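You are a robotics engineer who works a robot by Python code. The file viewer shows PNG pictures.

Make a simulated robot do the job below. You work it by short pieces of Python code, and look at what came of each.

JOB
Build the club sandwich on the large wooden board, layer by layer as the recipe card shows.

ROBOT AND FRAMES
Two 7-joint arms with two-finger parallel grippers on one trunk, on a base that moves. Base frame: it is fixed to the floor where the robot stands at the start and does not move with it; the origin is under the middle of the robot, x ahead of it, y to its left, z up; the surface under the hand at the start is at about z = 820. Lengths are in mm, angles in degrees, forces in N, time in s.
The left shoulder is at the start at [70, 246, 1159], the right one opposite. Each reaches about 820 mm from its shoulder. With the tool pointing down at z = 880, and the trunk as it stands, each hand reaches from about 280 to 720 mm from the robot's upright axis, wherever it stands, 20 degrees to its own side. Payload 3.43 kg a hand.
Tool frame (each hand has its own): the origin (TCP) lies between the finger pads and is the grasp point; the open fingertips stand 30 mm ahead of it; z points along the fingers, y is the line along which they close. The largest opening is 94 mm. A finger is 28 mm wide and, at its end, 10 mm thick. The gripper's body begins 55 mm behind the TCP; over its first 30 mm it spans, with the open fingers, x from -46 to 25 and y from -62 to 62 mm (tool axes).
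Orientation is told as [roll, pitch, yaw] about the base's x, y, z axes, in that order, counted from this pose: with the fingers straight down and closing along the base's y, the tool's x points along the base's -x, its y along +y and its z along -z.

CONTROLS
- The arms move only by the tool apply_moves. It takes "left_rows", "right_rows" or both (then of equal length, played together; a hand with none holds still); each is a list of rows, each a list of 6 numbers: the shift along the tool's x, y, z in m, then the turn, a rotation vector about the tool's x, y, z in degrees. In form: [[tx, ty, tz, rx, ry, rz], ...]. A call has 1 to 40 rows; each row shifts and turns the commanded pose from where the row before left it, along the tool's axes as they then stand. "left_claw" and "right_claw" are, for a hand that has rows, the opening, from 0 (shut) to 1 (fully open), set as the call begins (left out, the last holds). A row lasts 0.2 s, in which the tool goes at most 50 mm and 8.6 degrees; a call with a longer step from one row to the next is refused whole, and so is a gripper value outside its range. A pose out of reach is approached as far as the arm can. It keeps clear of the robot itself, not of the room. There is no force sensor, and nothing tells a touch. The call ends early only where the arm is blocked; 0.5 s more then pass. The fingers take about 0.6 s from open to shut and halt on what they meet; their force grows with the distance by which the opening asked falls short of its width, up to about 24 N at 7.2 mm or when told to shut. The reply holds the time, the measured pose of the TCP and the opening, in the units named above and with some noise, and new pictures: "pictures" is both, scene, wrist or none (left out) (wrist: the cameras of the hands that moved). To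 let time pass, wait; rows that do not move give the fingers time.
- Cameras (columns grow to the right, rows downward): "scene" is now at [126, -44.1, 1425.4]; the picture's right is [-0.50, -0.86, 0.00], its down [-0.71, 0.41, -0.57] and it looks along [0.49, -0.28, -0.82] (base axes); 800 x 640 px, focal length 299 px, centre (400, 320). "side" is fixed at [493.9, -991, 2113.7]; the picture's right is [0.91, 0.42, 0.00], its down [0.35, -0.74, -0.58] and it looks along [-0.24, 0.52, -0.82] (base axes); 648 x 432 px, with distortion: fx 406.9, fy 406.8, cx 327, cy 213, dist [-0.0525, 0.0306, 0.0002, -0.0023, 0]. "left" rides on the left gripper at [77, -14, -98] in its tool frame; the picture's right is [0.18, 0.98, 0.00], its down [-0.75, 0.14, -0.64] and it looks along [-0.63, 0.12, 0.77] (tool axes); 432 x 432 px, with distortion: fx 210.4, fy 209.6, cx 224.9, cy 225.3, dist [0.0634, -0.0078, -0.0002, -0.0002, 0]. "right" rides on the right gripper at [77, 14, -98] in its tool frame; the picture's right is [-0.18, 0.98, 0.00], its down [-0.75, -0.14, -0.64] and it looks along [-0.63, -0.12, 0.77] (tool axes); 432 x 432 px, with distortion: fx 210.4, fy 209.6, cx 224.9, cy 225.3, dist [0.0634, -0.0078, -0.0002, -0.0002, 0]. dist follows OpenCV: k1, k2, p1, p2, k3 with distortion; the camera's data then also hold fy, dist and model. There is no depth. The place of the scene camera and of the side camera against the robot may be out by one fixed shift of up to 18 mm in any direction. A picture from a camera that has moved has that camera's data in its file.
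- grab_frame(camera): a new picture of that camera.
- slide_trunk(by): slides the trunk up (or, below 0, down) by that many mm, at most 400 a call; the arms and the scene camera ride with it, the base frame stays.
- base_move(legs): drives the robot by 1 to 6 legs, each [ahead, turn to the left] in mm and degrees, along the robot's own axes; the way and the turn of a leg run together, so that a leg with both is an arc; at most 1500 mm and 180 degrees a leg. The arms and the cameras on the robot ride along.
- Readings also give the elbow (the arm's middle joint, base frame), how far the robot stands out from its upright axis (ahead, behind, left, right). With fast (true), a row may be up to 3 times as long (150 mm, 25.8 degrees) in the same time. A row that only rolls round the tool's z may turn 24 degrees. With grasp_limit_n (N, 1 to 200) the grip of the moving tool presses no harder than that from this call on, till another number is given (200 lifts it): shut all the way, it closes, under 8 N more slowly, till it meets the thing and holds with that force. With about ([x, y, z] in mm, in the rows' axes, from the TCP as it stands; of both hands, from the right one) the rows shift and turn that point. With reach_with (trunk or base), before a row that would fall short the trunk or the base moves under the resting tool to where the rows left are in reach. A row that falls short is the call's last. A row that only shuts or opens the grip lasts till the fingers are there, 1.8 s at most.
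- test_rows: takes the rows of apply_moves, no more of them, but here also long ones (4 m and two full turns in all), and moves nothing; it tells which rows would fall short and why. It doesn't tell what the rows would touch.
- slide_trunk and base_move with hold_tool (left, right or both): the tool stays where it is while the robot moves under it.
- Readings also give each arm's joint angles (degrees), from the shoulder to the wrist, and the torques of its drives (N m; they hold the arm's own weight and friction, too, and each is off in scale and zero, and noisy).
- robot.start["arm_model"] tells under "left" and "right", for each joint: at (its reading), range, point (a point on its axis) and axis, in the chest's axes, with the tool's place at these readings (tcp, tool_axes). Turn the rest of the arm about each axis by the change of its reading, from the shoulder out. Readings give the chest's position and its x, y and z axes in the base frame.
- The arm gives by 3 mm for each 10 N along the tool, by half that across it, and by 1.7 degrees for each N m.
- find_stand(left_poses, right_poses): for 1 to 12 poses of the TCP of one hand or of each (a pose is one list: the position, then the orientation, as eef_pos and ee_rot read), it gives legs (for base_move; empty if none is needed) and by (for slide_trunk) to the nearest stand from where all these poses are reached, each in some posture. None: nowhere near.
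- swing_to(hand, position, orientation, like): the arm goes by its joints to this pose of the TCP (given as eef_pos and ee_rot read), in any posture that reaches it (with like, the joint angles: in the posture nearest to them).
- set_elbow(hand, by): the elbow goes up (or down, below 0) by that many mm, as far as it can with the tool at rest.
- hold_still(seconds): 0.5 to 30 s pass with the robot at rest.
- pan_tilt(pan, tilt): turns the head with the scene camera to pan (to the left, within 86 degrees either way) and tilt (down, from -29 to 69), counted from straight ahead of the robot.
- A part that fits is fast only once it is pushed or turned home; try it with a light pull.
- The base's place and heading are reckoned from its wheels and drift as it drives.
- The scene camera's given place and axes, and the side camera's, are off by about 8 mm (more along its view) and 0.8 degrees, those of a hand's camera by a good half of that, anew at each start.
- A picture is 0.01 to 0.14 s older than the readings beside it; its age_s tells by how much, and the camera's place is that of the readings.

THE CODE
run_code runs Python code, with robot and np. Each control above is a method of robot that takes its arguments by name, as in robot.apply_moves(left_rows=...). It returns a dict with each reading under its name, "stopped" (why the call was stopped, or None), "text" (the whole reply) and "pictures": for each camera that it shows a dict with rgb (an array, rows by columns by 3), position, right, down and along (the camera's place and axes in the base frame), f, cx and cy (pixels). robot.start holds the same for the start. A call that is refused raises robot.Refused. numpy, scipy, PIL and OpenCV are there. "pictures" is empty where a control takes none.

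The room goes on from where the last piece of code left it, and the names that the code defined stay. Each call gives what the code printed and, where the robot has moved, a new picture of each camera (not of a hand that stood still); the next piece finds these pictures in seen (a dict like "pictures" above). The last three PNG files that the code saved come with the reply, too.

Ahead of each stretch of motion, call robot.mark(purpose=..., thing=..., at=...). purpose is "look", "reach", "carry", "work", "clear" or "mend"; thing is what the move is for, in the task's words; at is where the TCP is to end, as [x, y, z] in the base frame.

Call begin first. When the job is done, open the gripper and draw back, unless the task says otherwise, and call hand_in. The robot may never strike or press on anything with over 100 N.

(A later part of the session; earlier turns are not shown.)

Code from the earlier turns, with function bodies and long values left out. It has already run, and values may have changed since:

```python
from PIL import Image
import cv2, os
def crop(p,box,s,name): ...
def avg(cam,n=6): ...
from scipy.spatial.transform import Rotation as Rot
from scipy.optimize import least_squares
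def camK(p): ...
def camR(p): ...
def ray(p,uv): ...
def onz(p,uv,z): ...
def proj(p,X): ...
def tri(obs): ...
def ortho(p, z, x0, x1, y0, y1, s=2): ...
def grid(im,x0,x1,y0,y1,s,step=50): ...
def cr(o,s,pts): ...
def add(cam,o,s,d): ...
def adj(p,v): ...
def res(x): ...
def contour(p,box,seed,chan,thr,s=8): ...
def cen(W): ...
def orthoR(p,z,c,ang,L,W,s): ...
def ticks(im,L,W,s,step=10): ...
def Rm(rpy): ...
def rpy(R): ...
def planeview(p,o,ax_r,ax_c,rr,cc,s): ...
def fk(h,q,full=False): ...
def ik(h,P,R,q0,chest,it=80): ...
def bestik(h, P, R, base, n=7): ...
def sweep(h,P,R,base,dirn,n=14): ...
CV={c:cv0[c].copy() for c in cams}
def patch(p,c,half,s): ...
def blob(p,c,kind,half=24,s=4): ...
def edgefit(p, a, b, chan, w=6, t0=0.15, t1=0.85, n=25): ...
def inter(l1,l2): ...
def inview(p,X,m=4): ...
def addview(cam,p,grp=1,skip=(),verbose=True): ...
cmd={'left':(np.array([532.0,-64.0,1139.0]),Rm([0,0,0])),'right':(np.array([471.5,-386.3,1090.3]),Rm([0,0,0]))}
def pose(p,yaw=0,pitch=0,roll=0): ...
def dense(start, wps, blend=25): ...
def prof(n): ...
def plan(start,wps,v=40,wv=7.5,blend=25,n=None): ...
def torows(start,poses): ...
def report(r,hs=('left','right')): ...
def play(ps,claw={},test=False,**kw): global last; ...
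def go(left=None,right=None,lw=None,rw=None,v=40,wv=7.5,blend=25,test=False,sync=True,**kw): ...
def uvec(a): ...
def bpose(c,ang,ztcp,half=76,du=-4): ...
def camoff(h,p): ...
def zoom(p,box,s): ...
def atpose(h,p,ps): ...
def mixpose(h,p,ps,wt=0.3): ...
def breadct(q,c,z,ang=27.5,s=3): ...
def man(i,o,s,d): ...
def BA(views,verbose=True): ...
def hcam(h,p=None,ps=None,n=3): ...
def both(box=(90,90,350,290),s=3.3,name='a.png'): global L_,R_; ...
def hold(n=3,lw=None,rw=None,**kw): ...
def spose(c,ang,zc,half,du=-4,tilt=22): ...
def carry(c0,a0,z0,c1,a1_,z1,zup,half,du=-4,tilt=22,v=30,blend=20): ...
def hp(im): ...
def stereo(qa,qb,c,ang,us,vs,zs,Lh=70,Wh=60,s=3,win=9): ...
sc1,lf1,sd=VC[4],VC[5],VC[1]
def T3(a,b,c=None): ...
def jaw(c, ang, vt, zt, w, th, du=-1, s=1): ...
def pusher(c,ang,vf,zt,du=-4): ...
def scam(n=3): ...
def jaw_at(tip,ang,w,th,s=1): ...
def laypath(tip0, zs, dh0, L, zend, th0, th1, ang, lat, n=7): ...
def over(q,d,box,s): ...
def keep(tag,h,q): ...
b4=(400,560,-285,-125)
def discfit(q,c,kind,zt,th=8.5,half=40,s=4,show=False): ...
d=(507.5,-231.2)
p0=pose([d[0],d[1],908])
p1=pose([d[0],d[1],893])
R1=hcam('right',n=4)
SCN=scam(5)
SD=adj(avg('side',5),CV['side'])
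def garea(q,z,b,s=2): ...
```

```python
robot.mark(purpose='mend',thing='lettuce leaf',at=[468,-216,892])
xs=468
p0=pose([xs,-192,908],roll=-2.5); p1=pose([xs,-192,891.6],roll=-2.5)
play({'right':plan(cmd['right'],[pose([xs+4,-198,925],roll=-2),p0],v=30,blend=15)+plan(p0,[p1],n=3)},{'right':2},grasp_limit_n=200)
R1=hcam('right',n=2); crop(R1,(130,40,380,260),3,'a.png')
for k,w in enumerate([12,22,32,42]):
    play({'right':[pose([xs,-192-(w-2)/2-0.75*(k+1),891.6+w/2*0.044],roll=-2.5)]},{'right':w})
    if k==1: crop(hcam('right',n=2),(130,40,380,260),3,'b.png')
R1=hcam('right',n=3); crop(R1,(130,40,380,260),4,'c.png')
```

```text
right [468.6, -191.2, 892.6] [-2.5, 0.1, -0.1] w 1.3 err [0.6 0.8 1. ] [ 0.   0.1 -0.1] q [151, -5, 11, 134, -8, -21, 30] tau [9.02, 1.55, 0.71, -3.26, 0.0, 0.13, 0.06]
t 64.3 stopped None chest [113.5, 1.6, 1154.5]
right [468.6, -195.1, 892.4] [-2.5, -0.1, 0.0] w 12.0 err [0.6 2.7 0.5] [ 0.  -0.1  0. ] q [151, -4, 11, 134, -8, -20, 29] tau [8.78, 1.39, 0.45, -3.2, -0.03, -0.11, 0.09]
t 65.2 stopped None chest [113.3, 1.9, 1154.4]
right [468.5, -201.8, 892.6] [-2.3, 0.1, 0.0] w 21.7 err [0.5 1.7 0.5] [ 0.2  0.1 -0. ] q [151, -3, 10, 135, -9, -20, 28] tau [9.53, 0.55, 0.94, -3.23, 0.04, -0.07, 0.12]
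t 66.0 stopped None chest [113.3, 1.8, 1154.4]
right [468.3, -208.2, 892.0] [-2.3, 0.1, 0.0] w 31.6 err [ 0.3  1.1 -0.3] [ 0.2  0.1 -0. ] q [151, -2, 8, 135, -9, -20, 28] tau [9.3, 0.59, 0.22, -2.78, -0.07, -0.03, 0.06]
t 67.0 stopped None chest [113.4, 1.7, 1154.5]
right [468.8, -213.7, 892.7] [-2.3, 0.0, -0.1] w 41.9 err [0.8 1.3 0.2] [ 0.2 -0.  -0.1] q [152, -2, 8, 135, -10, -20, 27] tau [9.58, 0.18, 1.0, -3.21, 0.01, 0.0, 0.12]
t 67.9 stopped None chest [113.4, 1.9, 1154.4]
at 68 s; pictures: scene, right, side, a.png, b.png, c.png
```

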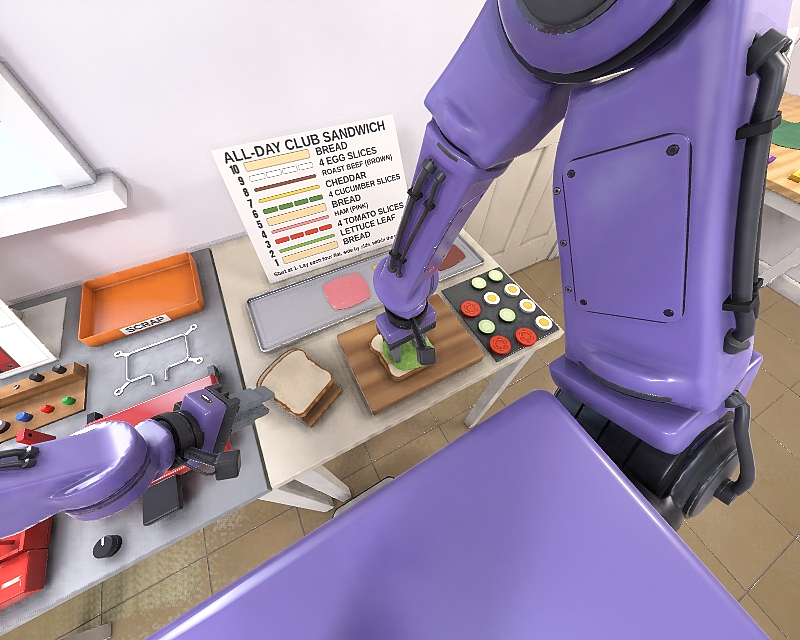

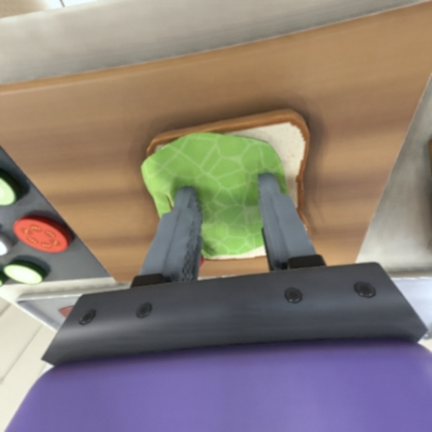

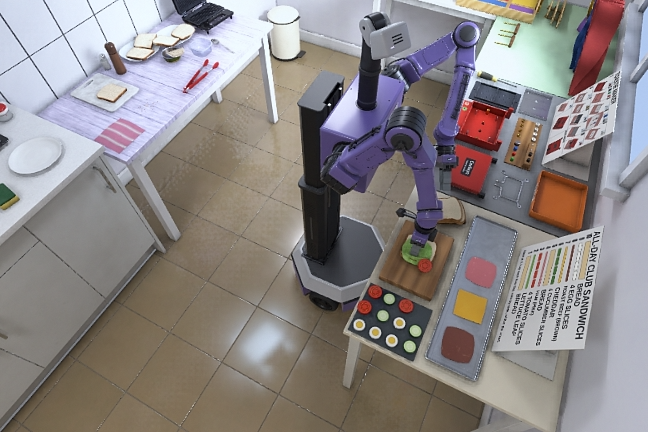

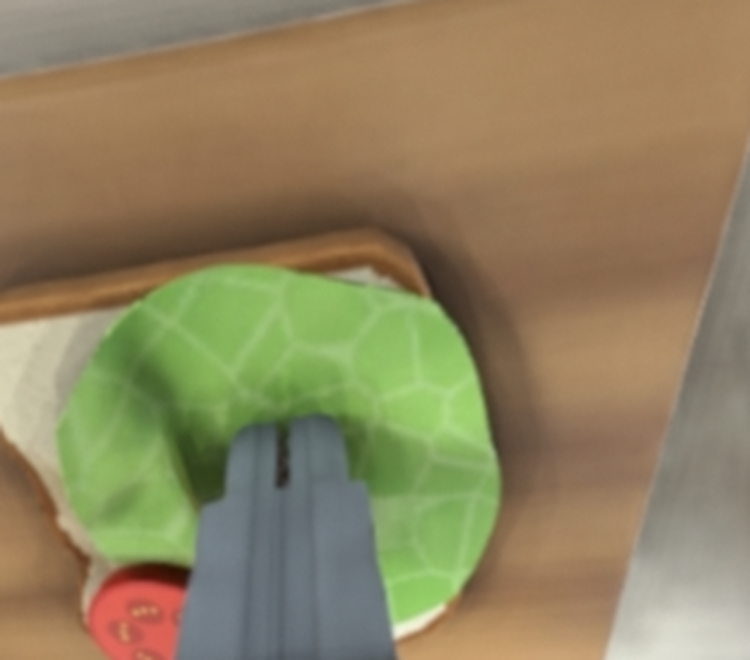

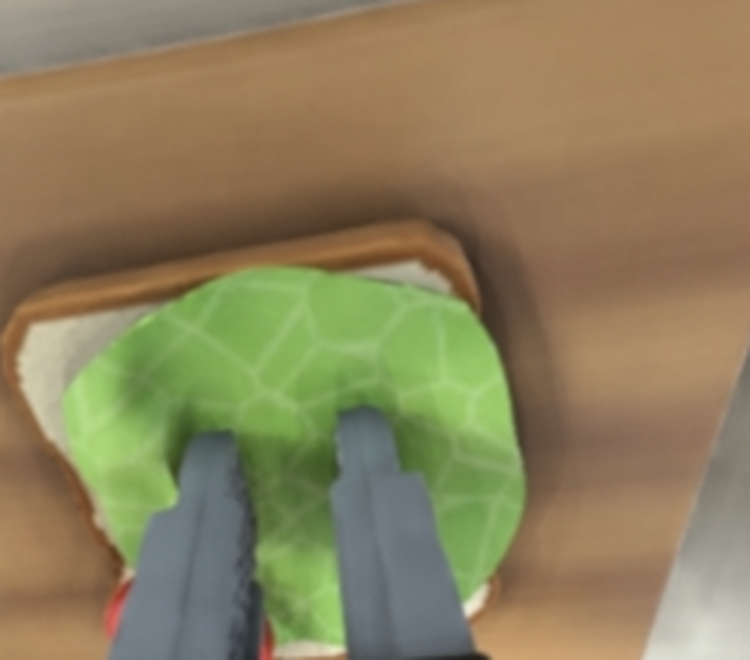

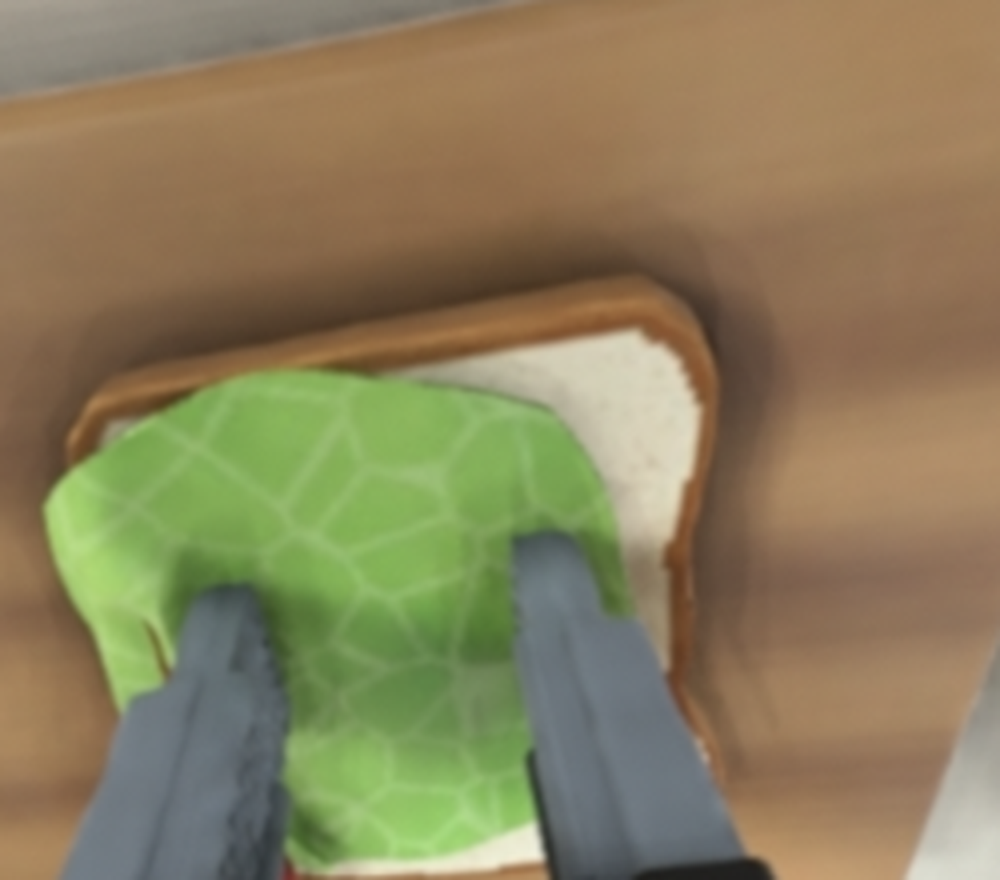

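```python
R1=hcam('right',n=8); SCN=scam(6); SD=adj(avg('side',6),CV['side'])
Image.fromarray(zoom(R1,(130,140,220,270),8)).save('a.png')
b6=(400,570,-310,-130)
Image.fromarray(np.hstack([grid(ortho(q,860,*b6,s=3.5),*b6,3.5,20) for q in (R1,SCN,SD)])).save('b.png')
crop(SD,(392,225,447,285),16,'c.png')
```

```text
at 68 s; pictures: a.png, b.png, c.png
```

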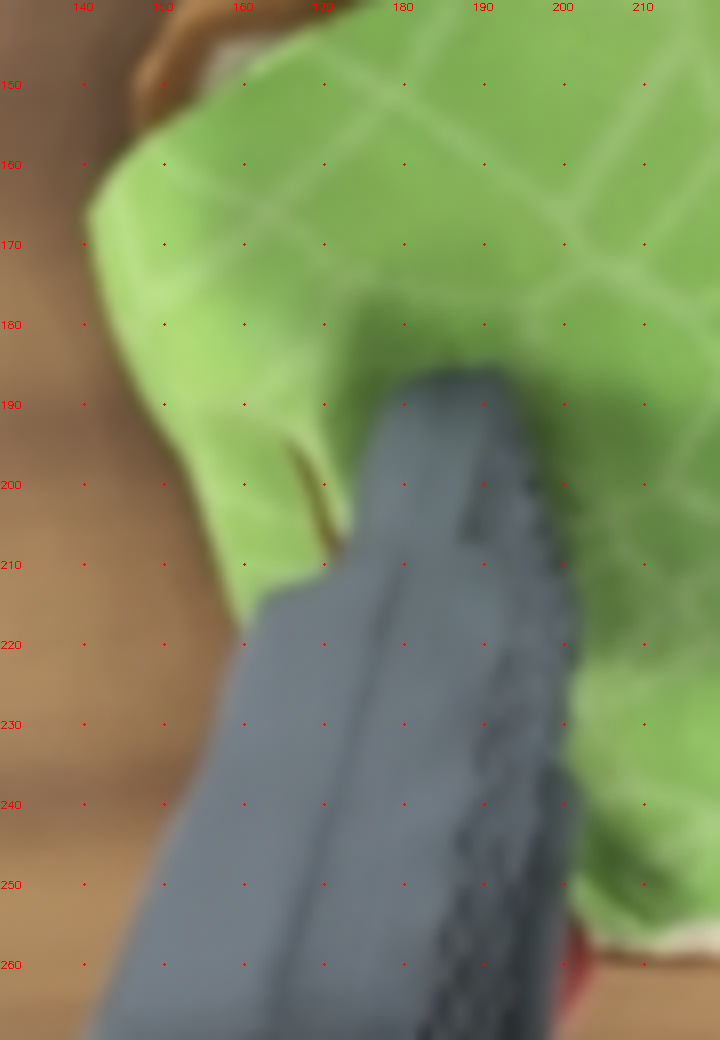

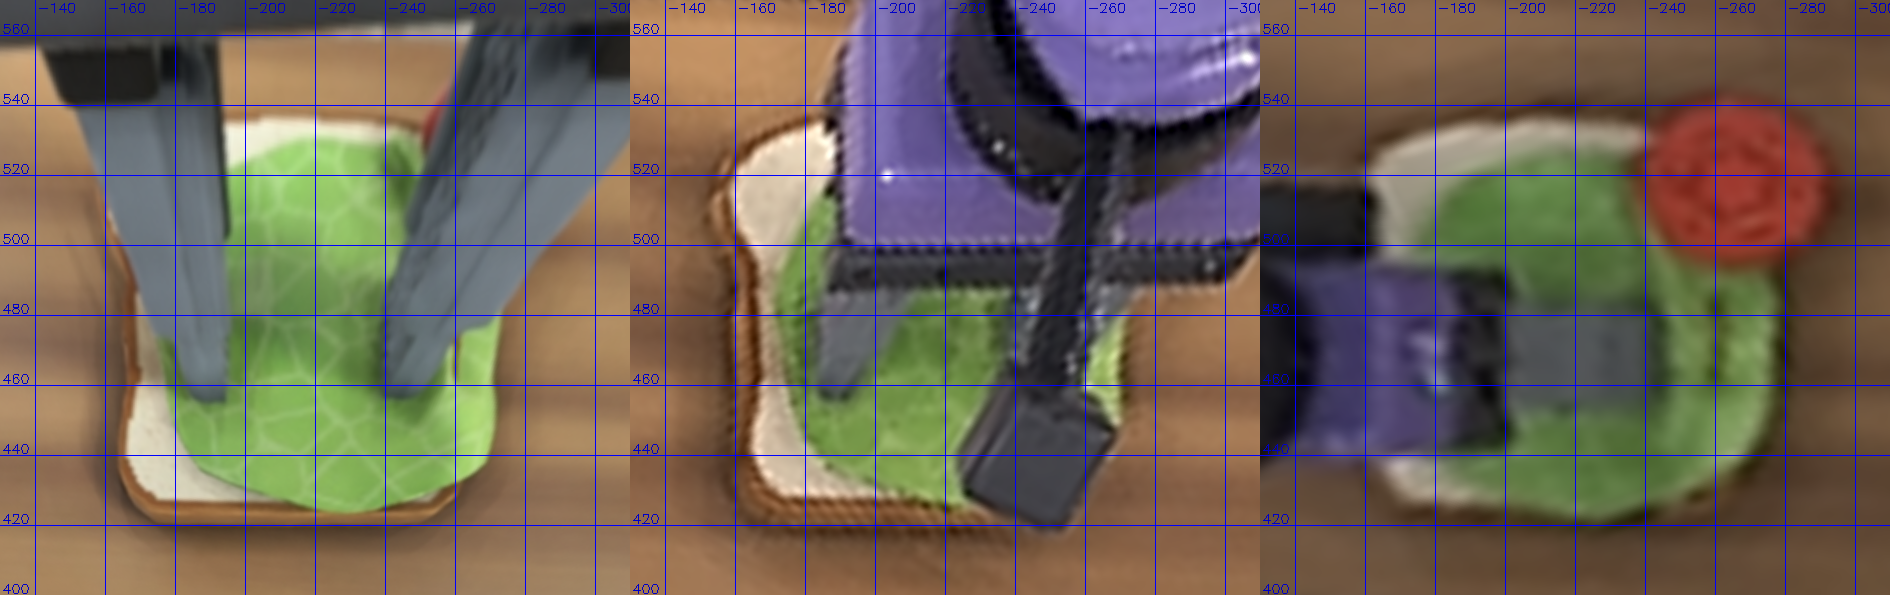

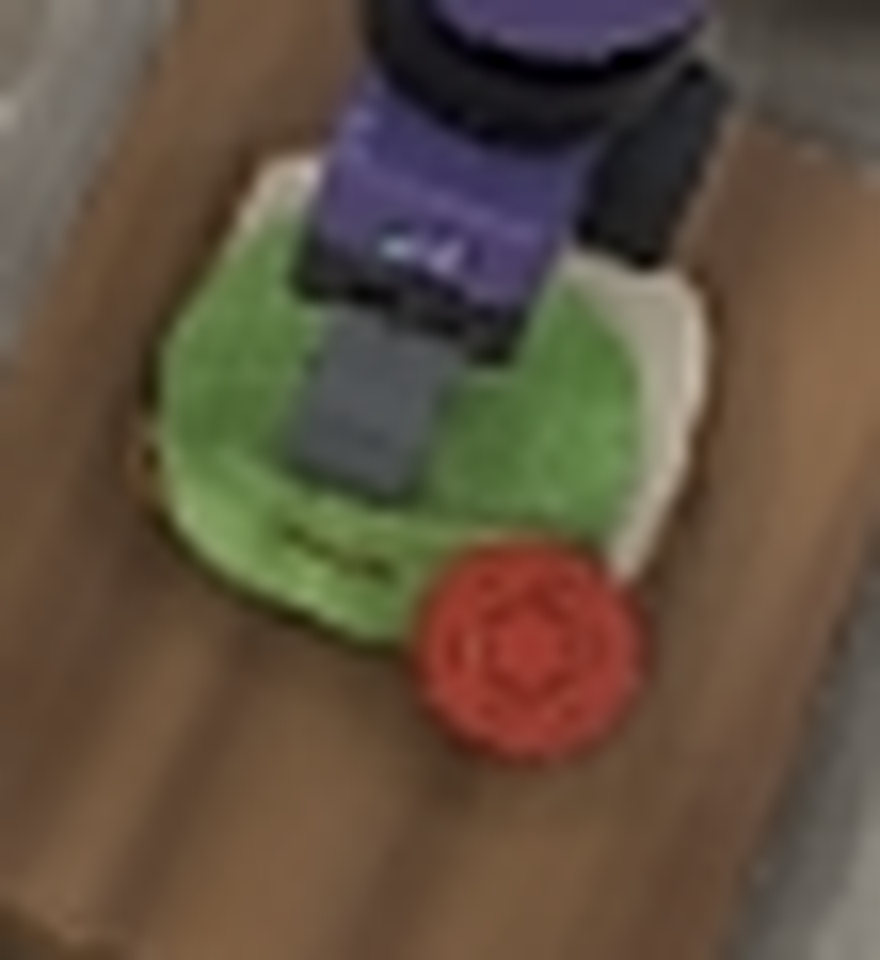

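```python
robot.mark(purpose='mend',thing='lettuce leaf',at=[468,-198,891])
p=cmd['right'][0]
go(right=[pose([468,p[1]+1,891.2]),pose([468,p[1]+17,891.2])],v=6,blend=1)
R1=hcam('right',n=4); SCN=scam(3); SD=adj(avg('side',4),CV['side'])
crop(R1,(110,80,360,280),4,'a.png')
Image.fromarray(np.hstack([grid(ortho(q,860,*b6,s=3.5),*b6,3.5,20) for q in (R1,SCN,SD)])).save('b.png')
crop(SD,(392,225,447,285),16,'c.png')
```

```text
right [468.6, -196.7, 892.6] [-0.4, 0.1, 0.1] w 42.7 err [0.6 1.3 1.4] [-0.4  0.1  0.1] q [151, -1, 10, 135, -9, -20, 27] tau [9.32, 1.03, 2.14, -3.52, 0.25, 0.19, 0.06]
t 69.4 stopped None chest [113.3, 1.6, 1154.4]
at 69 s; pictures: scene, right, side, a.png, b.png, c.png
```

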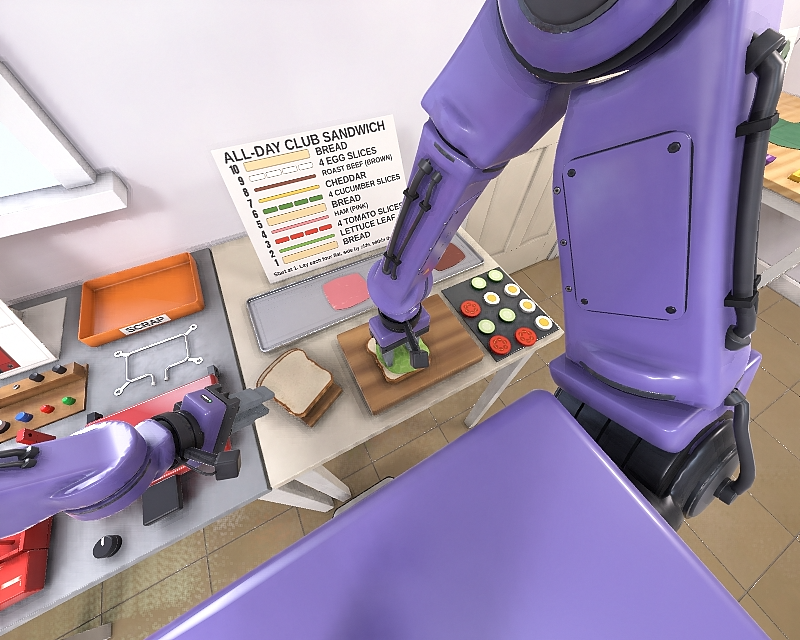

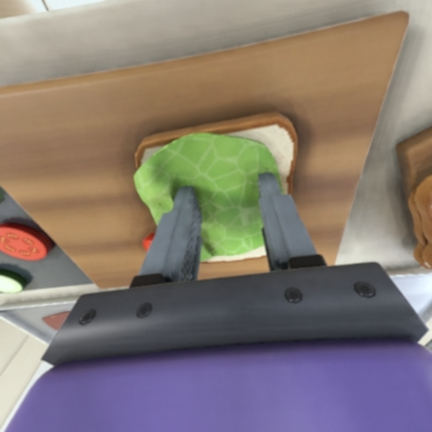

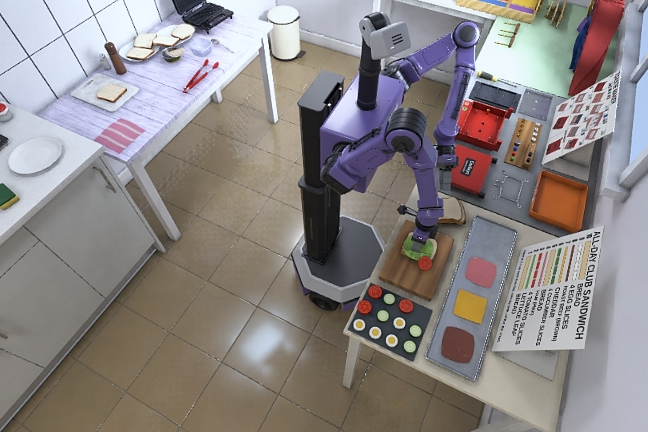

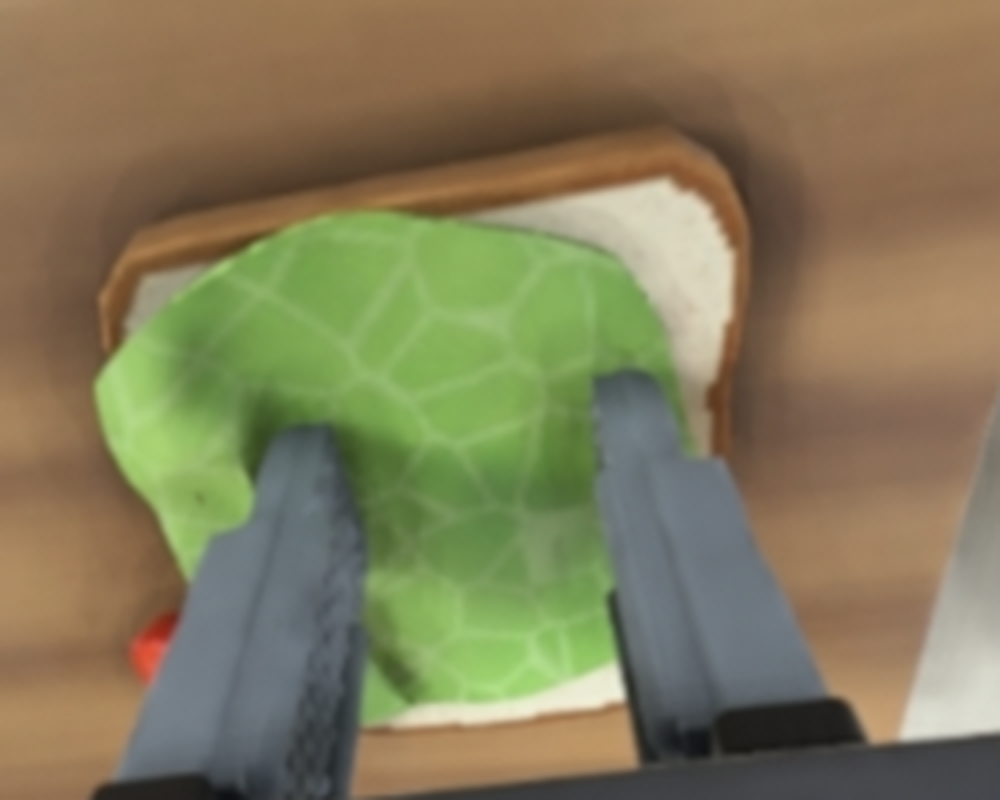

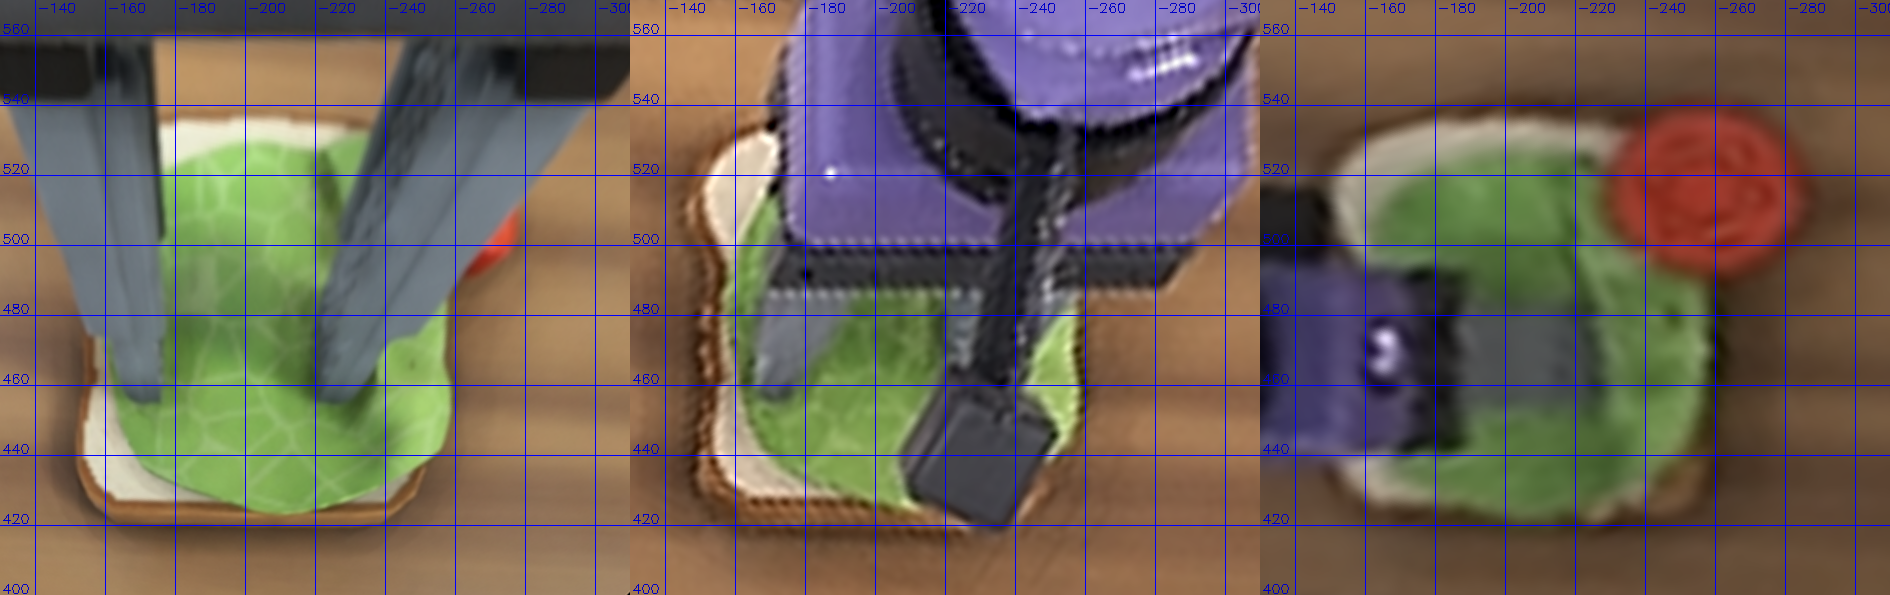

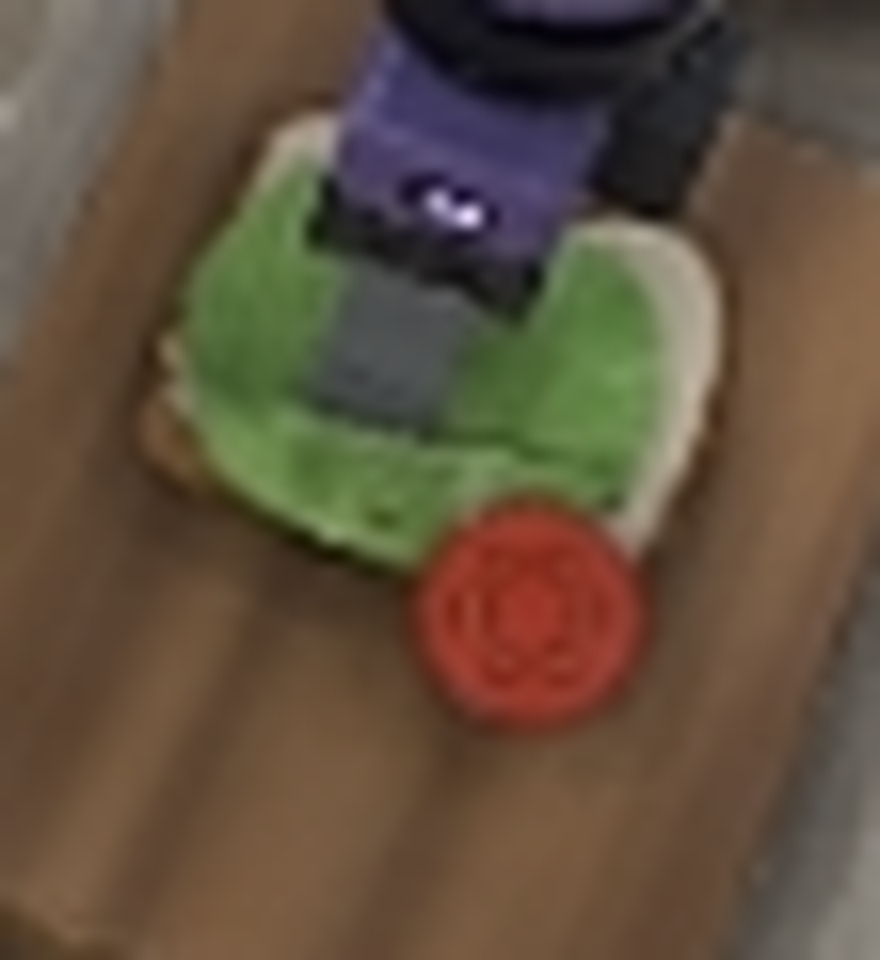

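```python
robot.mark(purpose='mend',thing='tomato slice',at=[505,-258,925])
go(right=[pose([468,-198,915]),pose([495,-250,935])],rw=None,v=28,blend=12)
R1=hcam('right',n=6); SCN=scam(5); SD=adj(avg('side',5),CV['side'])
crop(R1,(130,20,400,260),4,'a.png')
Image.fromarray(np.hstack([grid(ortho(q,860,*b6,s=3.5),*b6,3.5,20) for q in (R1,SCN,SD)])).save('b.png')
crop(SCN,(350,300,455,400),9,'c.png')
stereo(R1,SCN,(481,-202),0,[35,25,15,0,-10,-20,-30,-40],[30,10,0,-10,-20,-28,-36,-44],np.arange(850,890,1.0),win=7)
```

```text
right [494.8, -249.9, 934.9] [0.0, 0.1, 0.0] w 42.7 err [-0.2  0.1 -0.1] [0.  0.1 0. ] q [158, 9, 2, 132, -11, -32, 24] tau [9.12, -2.06, 1.95, -4.65, 0.07, -0.01, 0.08]
t 70.8 stopped None chest [113.6, 1.2, 1154.4]
u 35 ['861(0.9)', '862(0.9)', '863(0.7)', '871(0.5)', '860(0.1)', '869(0.3)', '853(0.6)', '884(0.3)']
u 25 ['862(0.8)', '862(0.9)', '864(0.8)', '884(0.6)', '887(0.4)', '869(0.7)', '852(0.4)', '873(0.5)']
u 15 ['862(0.7)', '861(0.9)', '861(0.8)', '860(0.7)', '868(0.6)', '869(0.9)', '864(0.4)', '863(0.4)']
u 0 ['861(0.9)', '861(0.9)', '862(0.9)', '861(0.8)', '862(0.8)', '869(0.7)', '867(0.5)', '867(0.4)']
u -10 ['862(0.8)', '861(0.8)', '862(0.9)', '861(0.9)', '862(0.8)', '865(0.7)', '868(0.8)', '860(0.7)']
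u -20 ['862(0.8)', '862(0.9)', '861(0.8)', '861(0.9)', '861(0.7)', '869(0.9)', '868(0.9)', '865(0.8)']
u -30 ['862(0.7)', '862(0.8)', '861(0.8)', '861(0.8)', '862(0.8)', '865(0.7)', '868(0.8)', '874(0.7)']
u -40 ['861(0.8)', '863(0.9)', '861(0.8)', '860(0.8)', '863(0.5)', '854(0.5)', '869(0.7)', '872(0.7)']
at 71 s; pictures: scene, right, side, a.png, b.png, c.png
```

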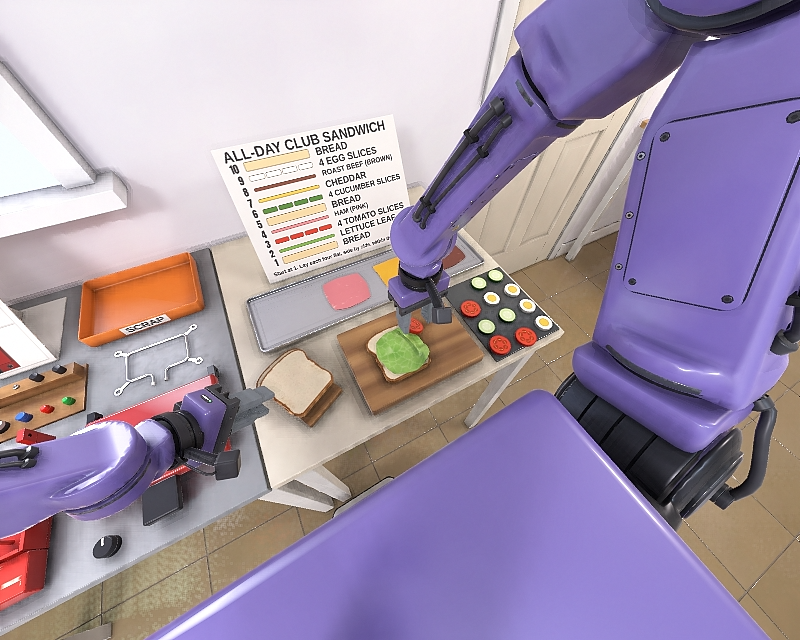

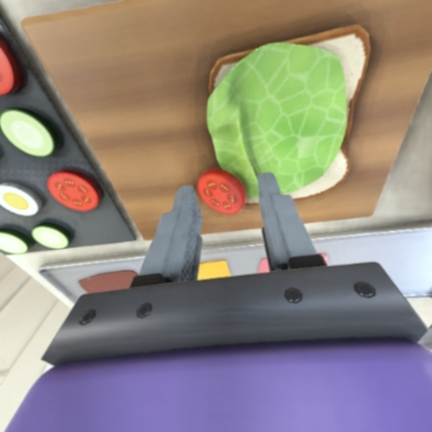

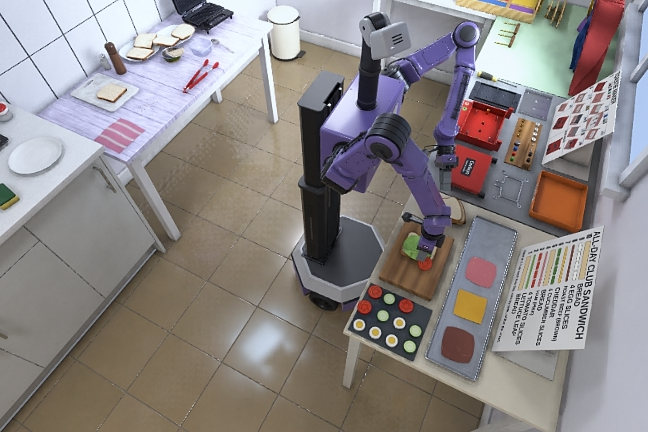

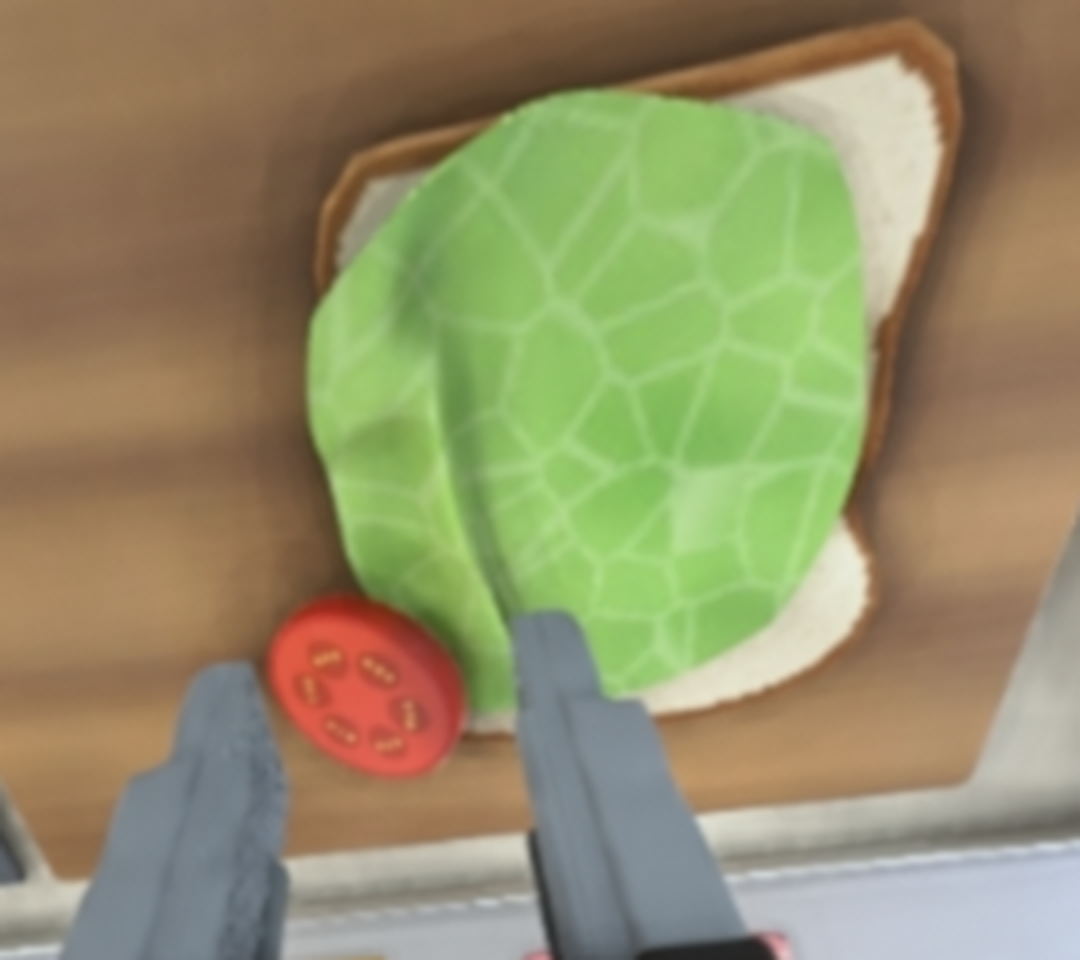

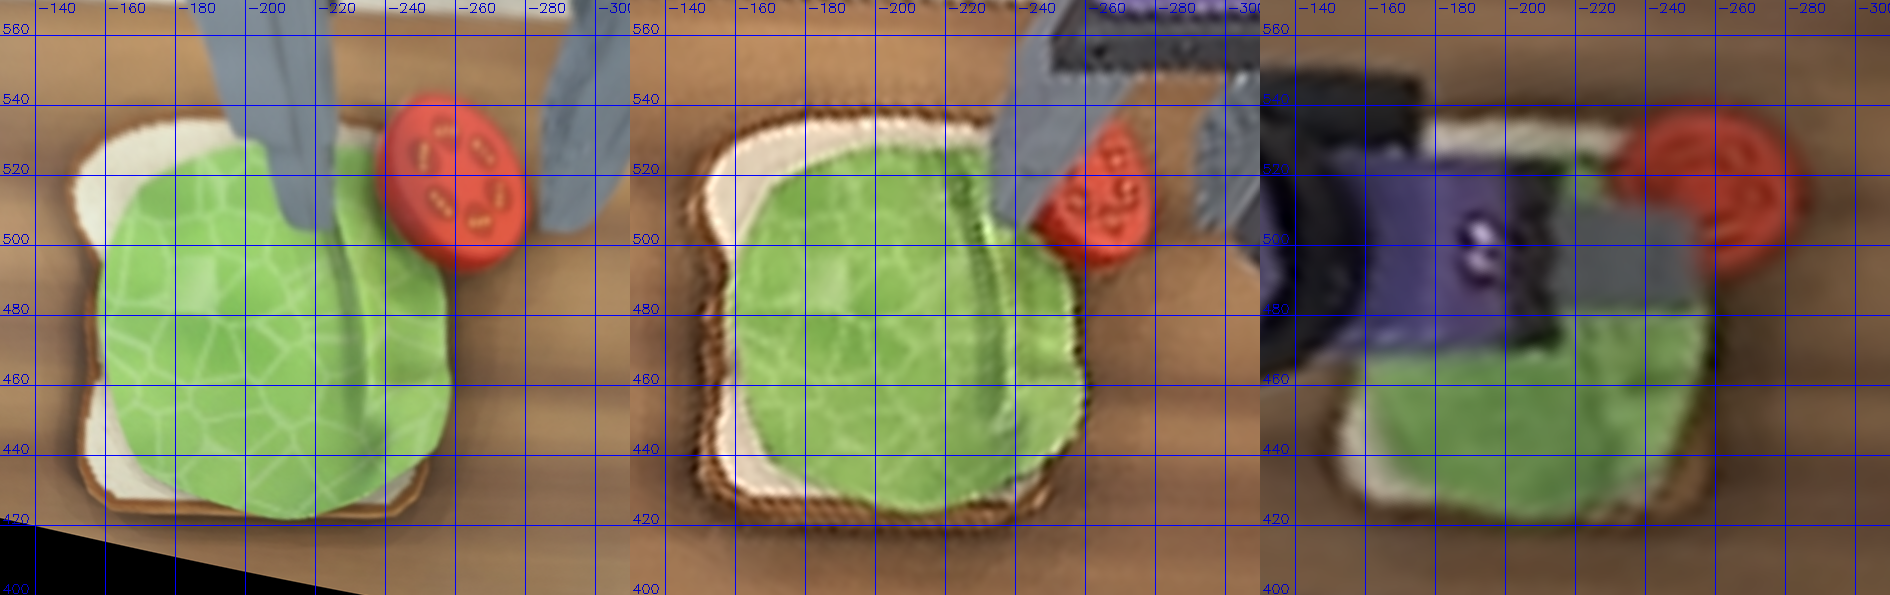

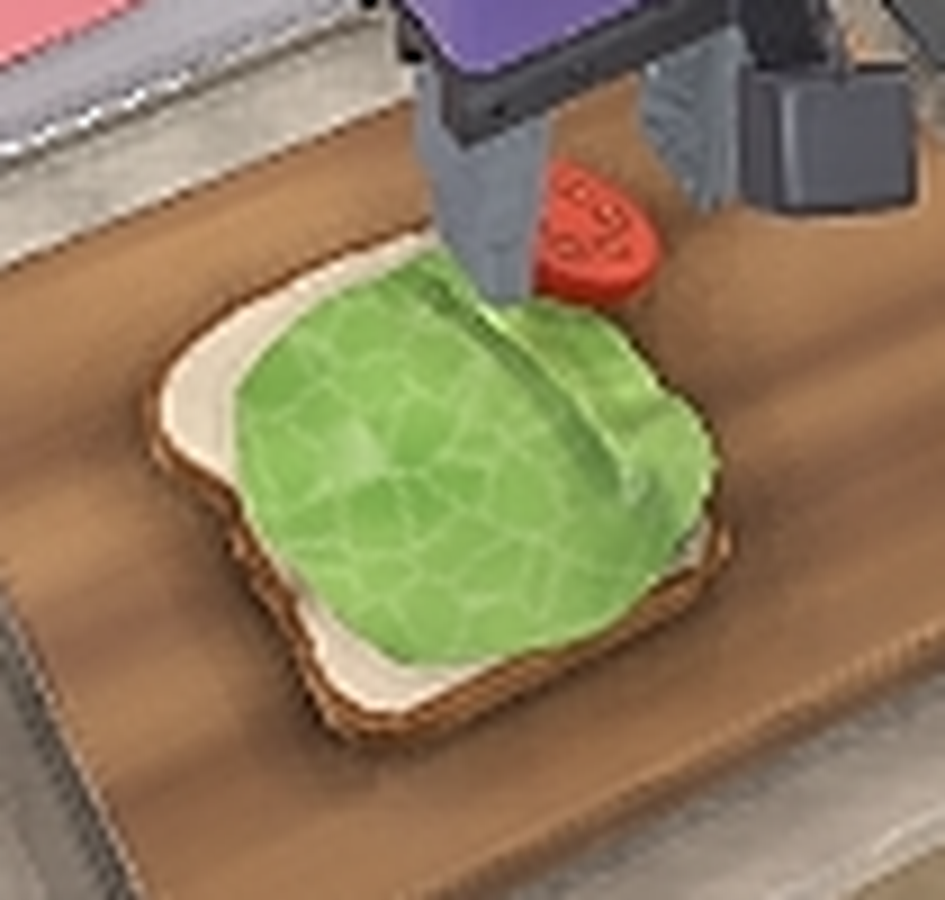

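```python
def redct(q,X,half=32,s=6,occ=True):
    uv=proj(q,X); h=int(half*q['f']/((np.array(X)-q['position'])@q['along']))+4
    x0,y0=int(uv[0])-h,int(uv[1])-h
    im=np.array(Image.fromarray(q['rgb']).crop((x0,y0,x0+2*h,y0+2*h)).resize((2*h*s,2*h*s),Image.BICUBIC)).astype(float)
    f=(im[...,0]-im[...,1])/(im[...,0]+1); m=(f>0.47).astype(np.uint8)
    c=max(cv2.findContours(m,cv2.RETR_EXTERNAL,cv2.CHAIN_APPROX_NONE)[0],key=cv2.contourArea)[::6,0,:]
    return (c+.5)/s-.5+[x0,y0]
def cylfit(qs,X0,r=23.5,t=8.5,n0=(0,0)):
    cts=[redct(q,X0) for q in qs]; th=np.linspace(0,2*np.pi,60,endpoint=False)
    def res(x):
        R=Rot.from_rotvec([x[3],x[4],0],degrees=True).as_matrix()
        P=np.vstack([np.c_[r*np.cos(th),r*np.sin(th),np.full(60,z)] for z in (-t/2,t/2)])@R.T+x[:3]; out=[]
        for q,c in zip(qs,cts):
            uv=proj(q,P); H=uv[cv2.convexHull(uv.astype(np.float32),returnPoints=False)[:,0]]
            E=np.roll(H,-1,0)-H; N=np.c_[E[:,1],-E[:,0]]/np.linalg.norm(E,axis=1)[:,None]; N*=np.sign(((H-H.mean(0))*N).sum(1))[:,None]
            out+=list(((c[:,None]-H[None])*N[None]).sum(2).max(1))
        return np.array(out)
    so=least_squares(res,np.r_[X0,n0],loss='cauchy',f_scale=0.5,diff_step=1e-4)
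    return so.x,Rot.from_rotvec([so.x[3],so.x[4],0],degrees=True).as_matrix()[:,2],np.median(abs(so.fun))
print(cylfit([R1,SCN,SD],np.array([517,-260,860.]),n0=(25,8)))
```

```text
(array([ 516.30657458, -260.35863023,  861.06510576,   28.78619966,
          9.19320034]), array([ 0.15311573, -0.47944349,  0.86411198]), np.float64(0.17805134464301303))
at 71 s; pictures: none, as the robot has not moved
```

```python
n_=np.array([0.153,-0.479,0.864]); n_/=np.linalg.norm(n_); cT=np.array([516.3,-260.4,861.2])
yt=np.array([0.953,0.304,0]); yt-=n_*(yt@n_); yt/=np.linalg.norm(yt); Rt=np.c_[np.cross(yt,-n_),yt,-n_]
print(rpy(Rt))
gT=(cT+29.0*n_-1.5*Rt[:,0],Rt); aT=(gT[0]+22*n_,Rt)
ps=plan(cmd['right'],[aT],v=40,wv=8)+plan(aT,[gT],n=3)
t=play({'right':ps},test=True)
if 'every row' in t:
    robot.mark(purpose='mend',thing='tomato slice',at=gT[0].round().tolist())
    play({'right':ps},{'right':56},grasp_limit_n=200)
    R1=hcam('right',n=3); crop(R1,(100,60,380,290),3.5,'a.png')
    print(cylfit([R1],cT,n0=(29,9)))
```

```text
[-1.10582481e-02  3.01991023e+01 -7.23076991e+01]
15 rows: every row is in reach
right [521.7, -274.4, 885.7] [-0.1, 30.3, -72.3] w 56.4 err [0.6 1.1 0.2] [0.1 0.1 0.1] q [140, 26, -6, 112, 26, -51, 56] tau [11.86, -4.39, 3.33, -3.68, 0.24, -0.11, 0.04]
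t 74.3 stopped None chest [113.5, 1.4, 1154.4]
(array([ 513.18947479, -259.63699449,  858.46023666,   28.67176629,
         10.15442381]), array([ 0.16902005, -0.4772406 ,  0.86236514]), np.float64(0.44366596361019883))
at 74 s; pictures: scene, right, side, a.png
```

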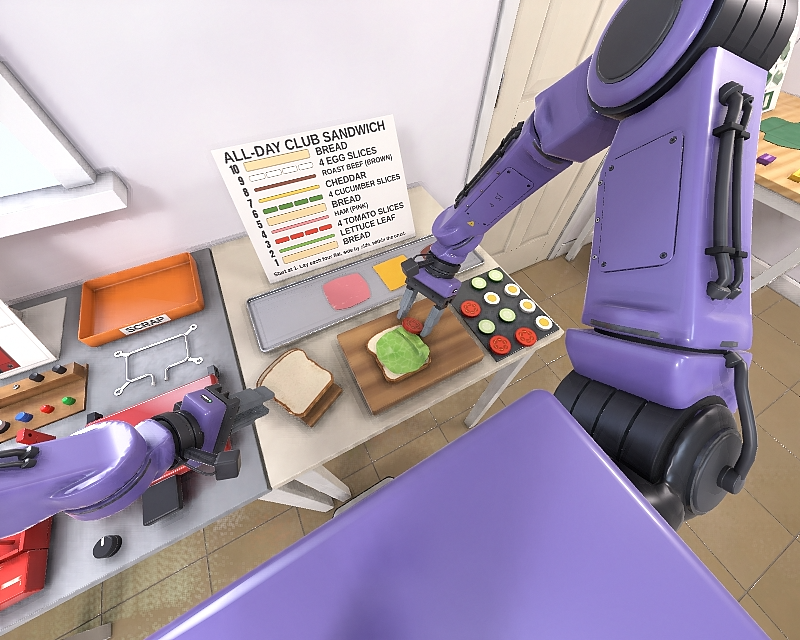

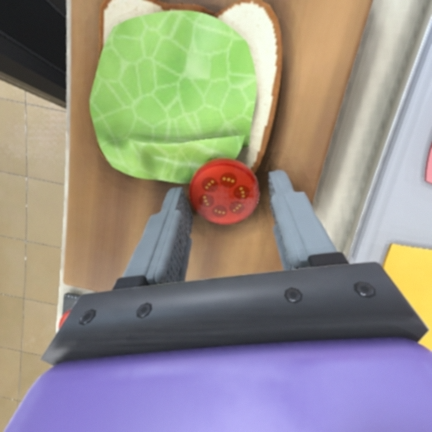

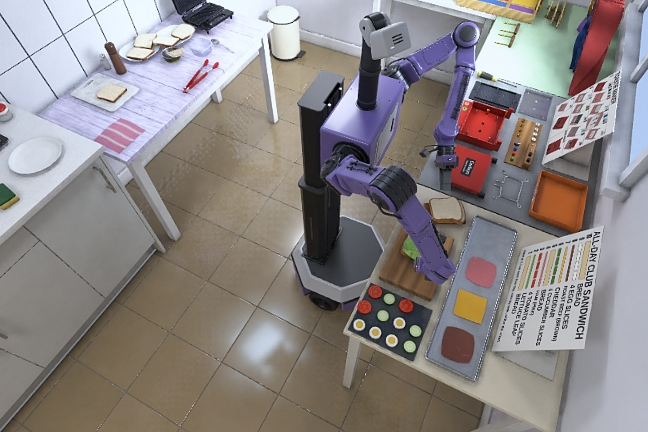

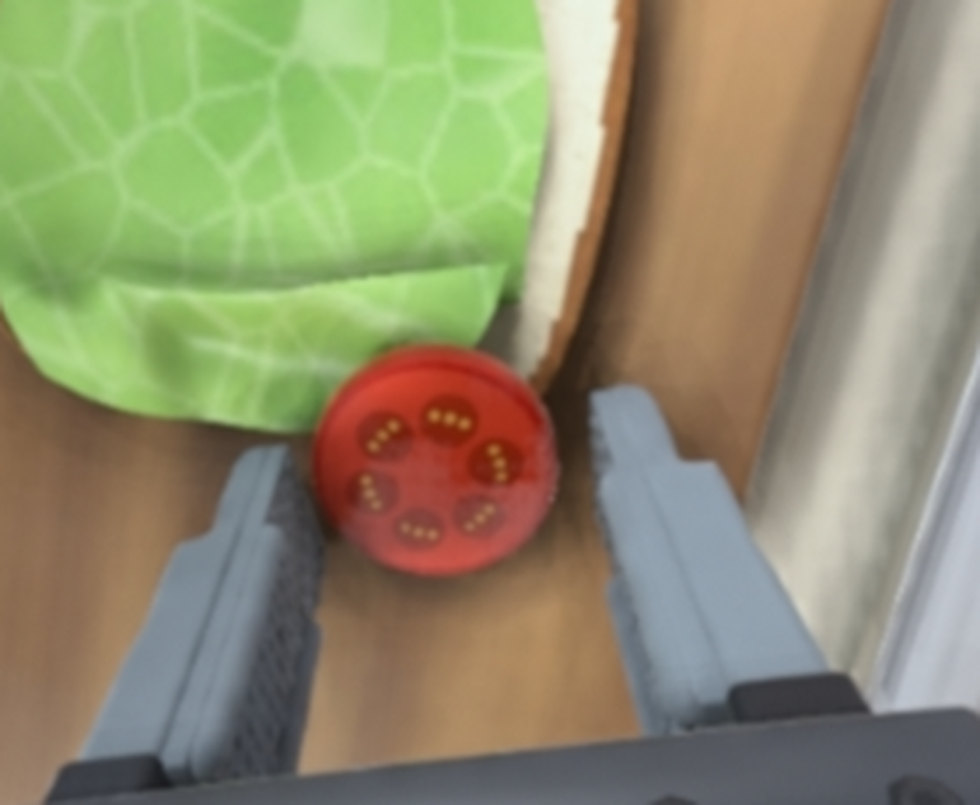

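```python
print(cmd, n_, gT)
q=hcam('right',n=3)
from PIL import Image
Image.fromarray(q['rgb'].astype(np.uint8)).resize((864,864)).save('r.png')
```

```text
{'left': (array([480.424121  ,  72.38484004, 917.22143609]), array([[-8.82947593e-01, -3.37709580e-01,  3.26122351e-01],
       [-4.69471563e-01,  6.35139345e-01, -6.13346936e-01],
       [ 5.55111512e-17, -6.94658370e-01, -7.19339800e-01]])), 'right': (array([ 521.13244141, -275.53065077,  885.50968772]), array([[-2.62659867e-01,  9.52672806e-01, -1.53050056e-01],
       [ 8.23404123e-01,  3.03997529e-01,  4.79156710e-01],
       [ 5.03006406e-01, -1.66809011e-04, -8.64282667e-01]]))} [ 0.15305006 -0.47915671  0.86428267] (array([ 521.13244141, -275.53065077,  885.50968772]), array([[-2.62659867e-01,  9.52672806e-01, -1.53050056e-01],
       [ 8.23404123e-01,  3.03997529e-01,  4.79156710e-01],
       [ 5.03006406e-01, -1.66809011e-04, -8.64282667e-01]]))
at 74 s; pictures: r.png
```

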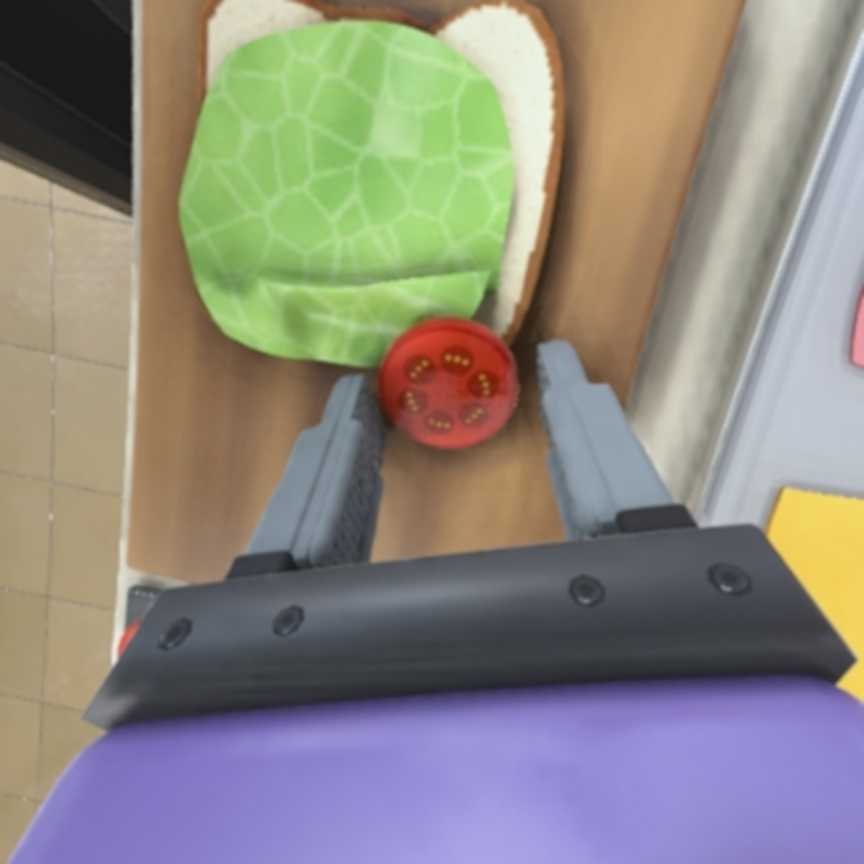

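```python
robot.mark(purpose='mend',thing='tomato slice',at=[521,-275,885])
r=play({'right':[cmd['right']]},{'right':0},grasp_limit_n=4)
q=hcam('right',n=2); crop(q,(120,110,330,290),4,'a.png')
print(r['text'])
```

```text
right [521.9, -274.7, 885.2] [-0.1, 30.3, -72.3] w 46.1 err [ 0.8  0.8 -0.3] [0.1 0.1 0.1] q [140, 26, -6, 112, 26, -51, 56] tau [12.13, -4.85, 3.39, -3.7, 0.33, -0.19, 0.08]
t 75.5 stopped None chest [113.5, 1.4, 1154.4]
t: 75.5
left_eef_pos: [481.9, 72.5, 917.1]
left_ee_rot: [-44.3, -0.1, 28.1]
left_grip_width: 22.3
left_joint angles: [131.1, 42.0, 26.8, 142.1, 8.1, 19.9, -7.3]
left_joint torques: [7.94, -2.37, 6.84, -0.53, -0.2, -0.01, 0.04]
left_elbow: [369.6, 428.9, 1283.5]
right_eef_pos: [521.9, -274.7, 885.2]
right_ee_rot: [-0.1, 30.3, -72.3]
right_grip_width: 46.1
right_joint angles: [139.9, 25.9, -6.4, 111.8, 25.5, -50.7, 55.6]
right_joint torques: [12.13, -4.85, 3.39, -3.7, 0.33, -0.19, 0.08]
right_elbow: [374.7, -377.0, 1335.0]
right joints allow a turn about the tool's z of: [140.0, -290.0]
trunk travel left (down, up): [-735.0, 105.0]
robot x, y, heading: [119.0, 2.2, -0.1]
stands out: [494.0, 272.0, 506.0, 440.0]
chest position: [113.5, 1.4, 1154.4]
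chest axes: [[1.0, -0.0016, -0.0001], [0.0016, 1.0, 0.0], [0.0001, 0.0, 1.0]]
head pan, tilt: [-30.1, 55.5]
at 76 s; pictures: scene, right, side, a.png
```

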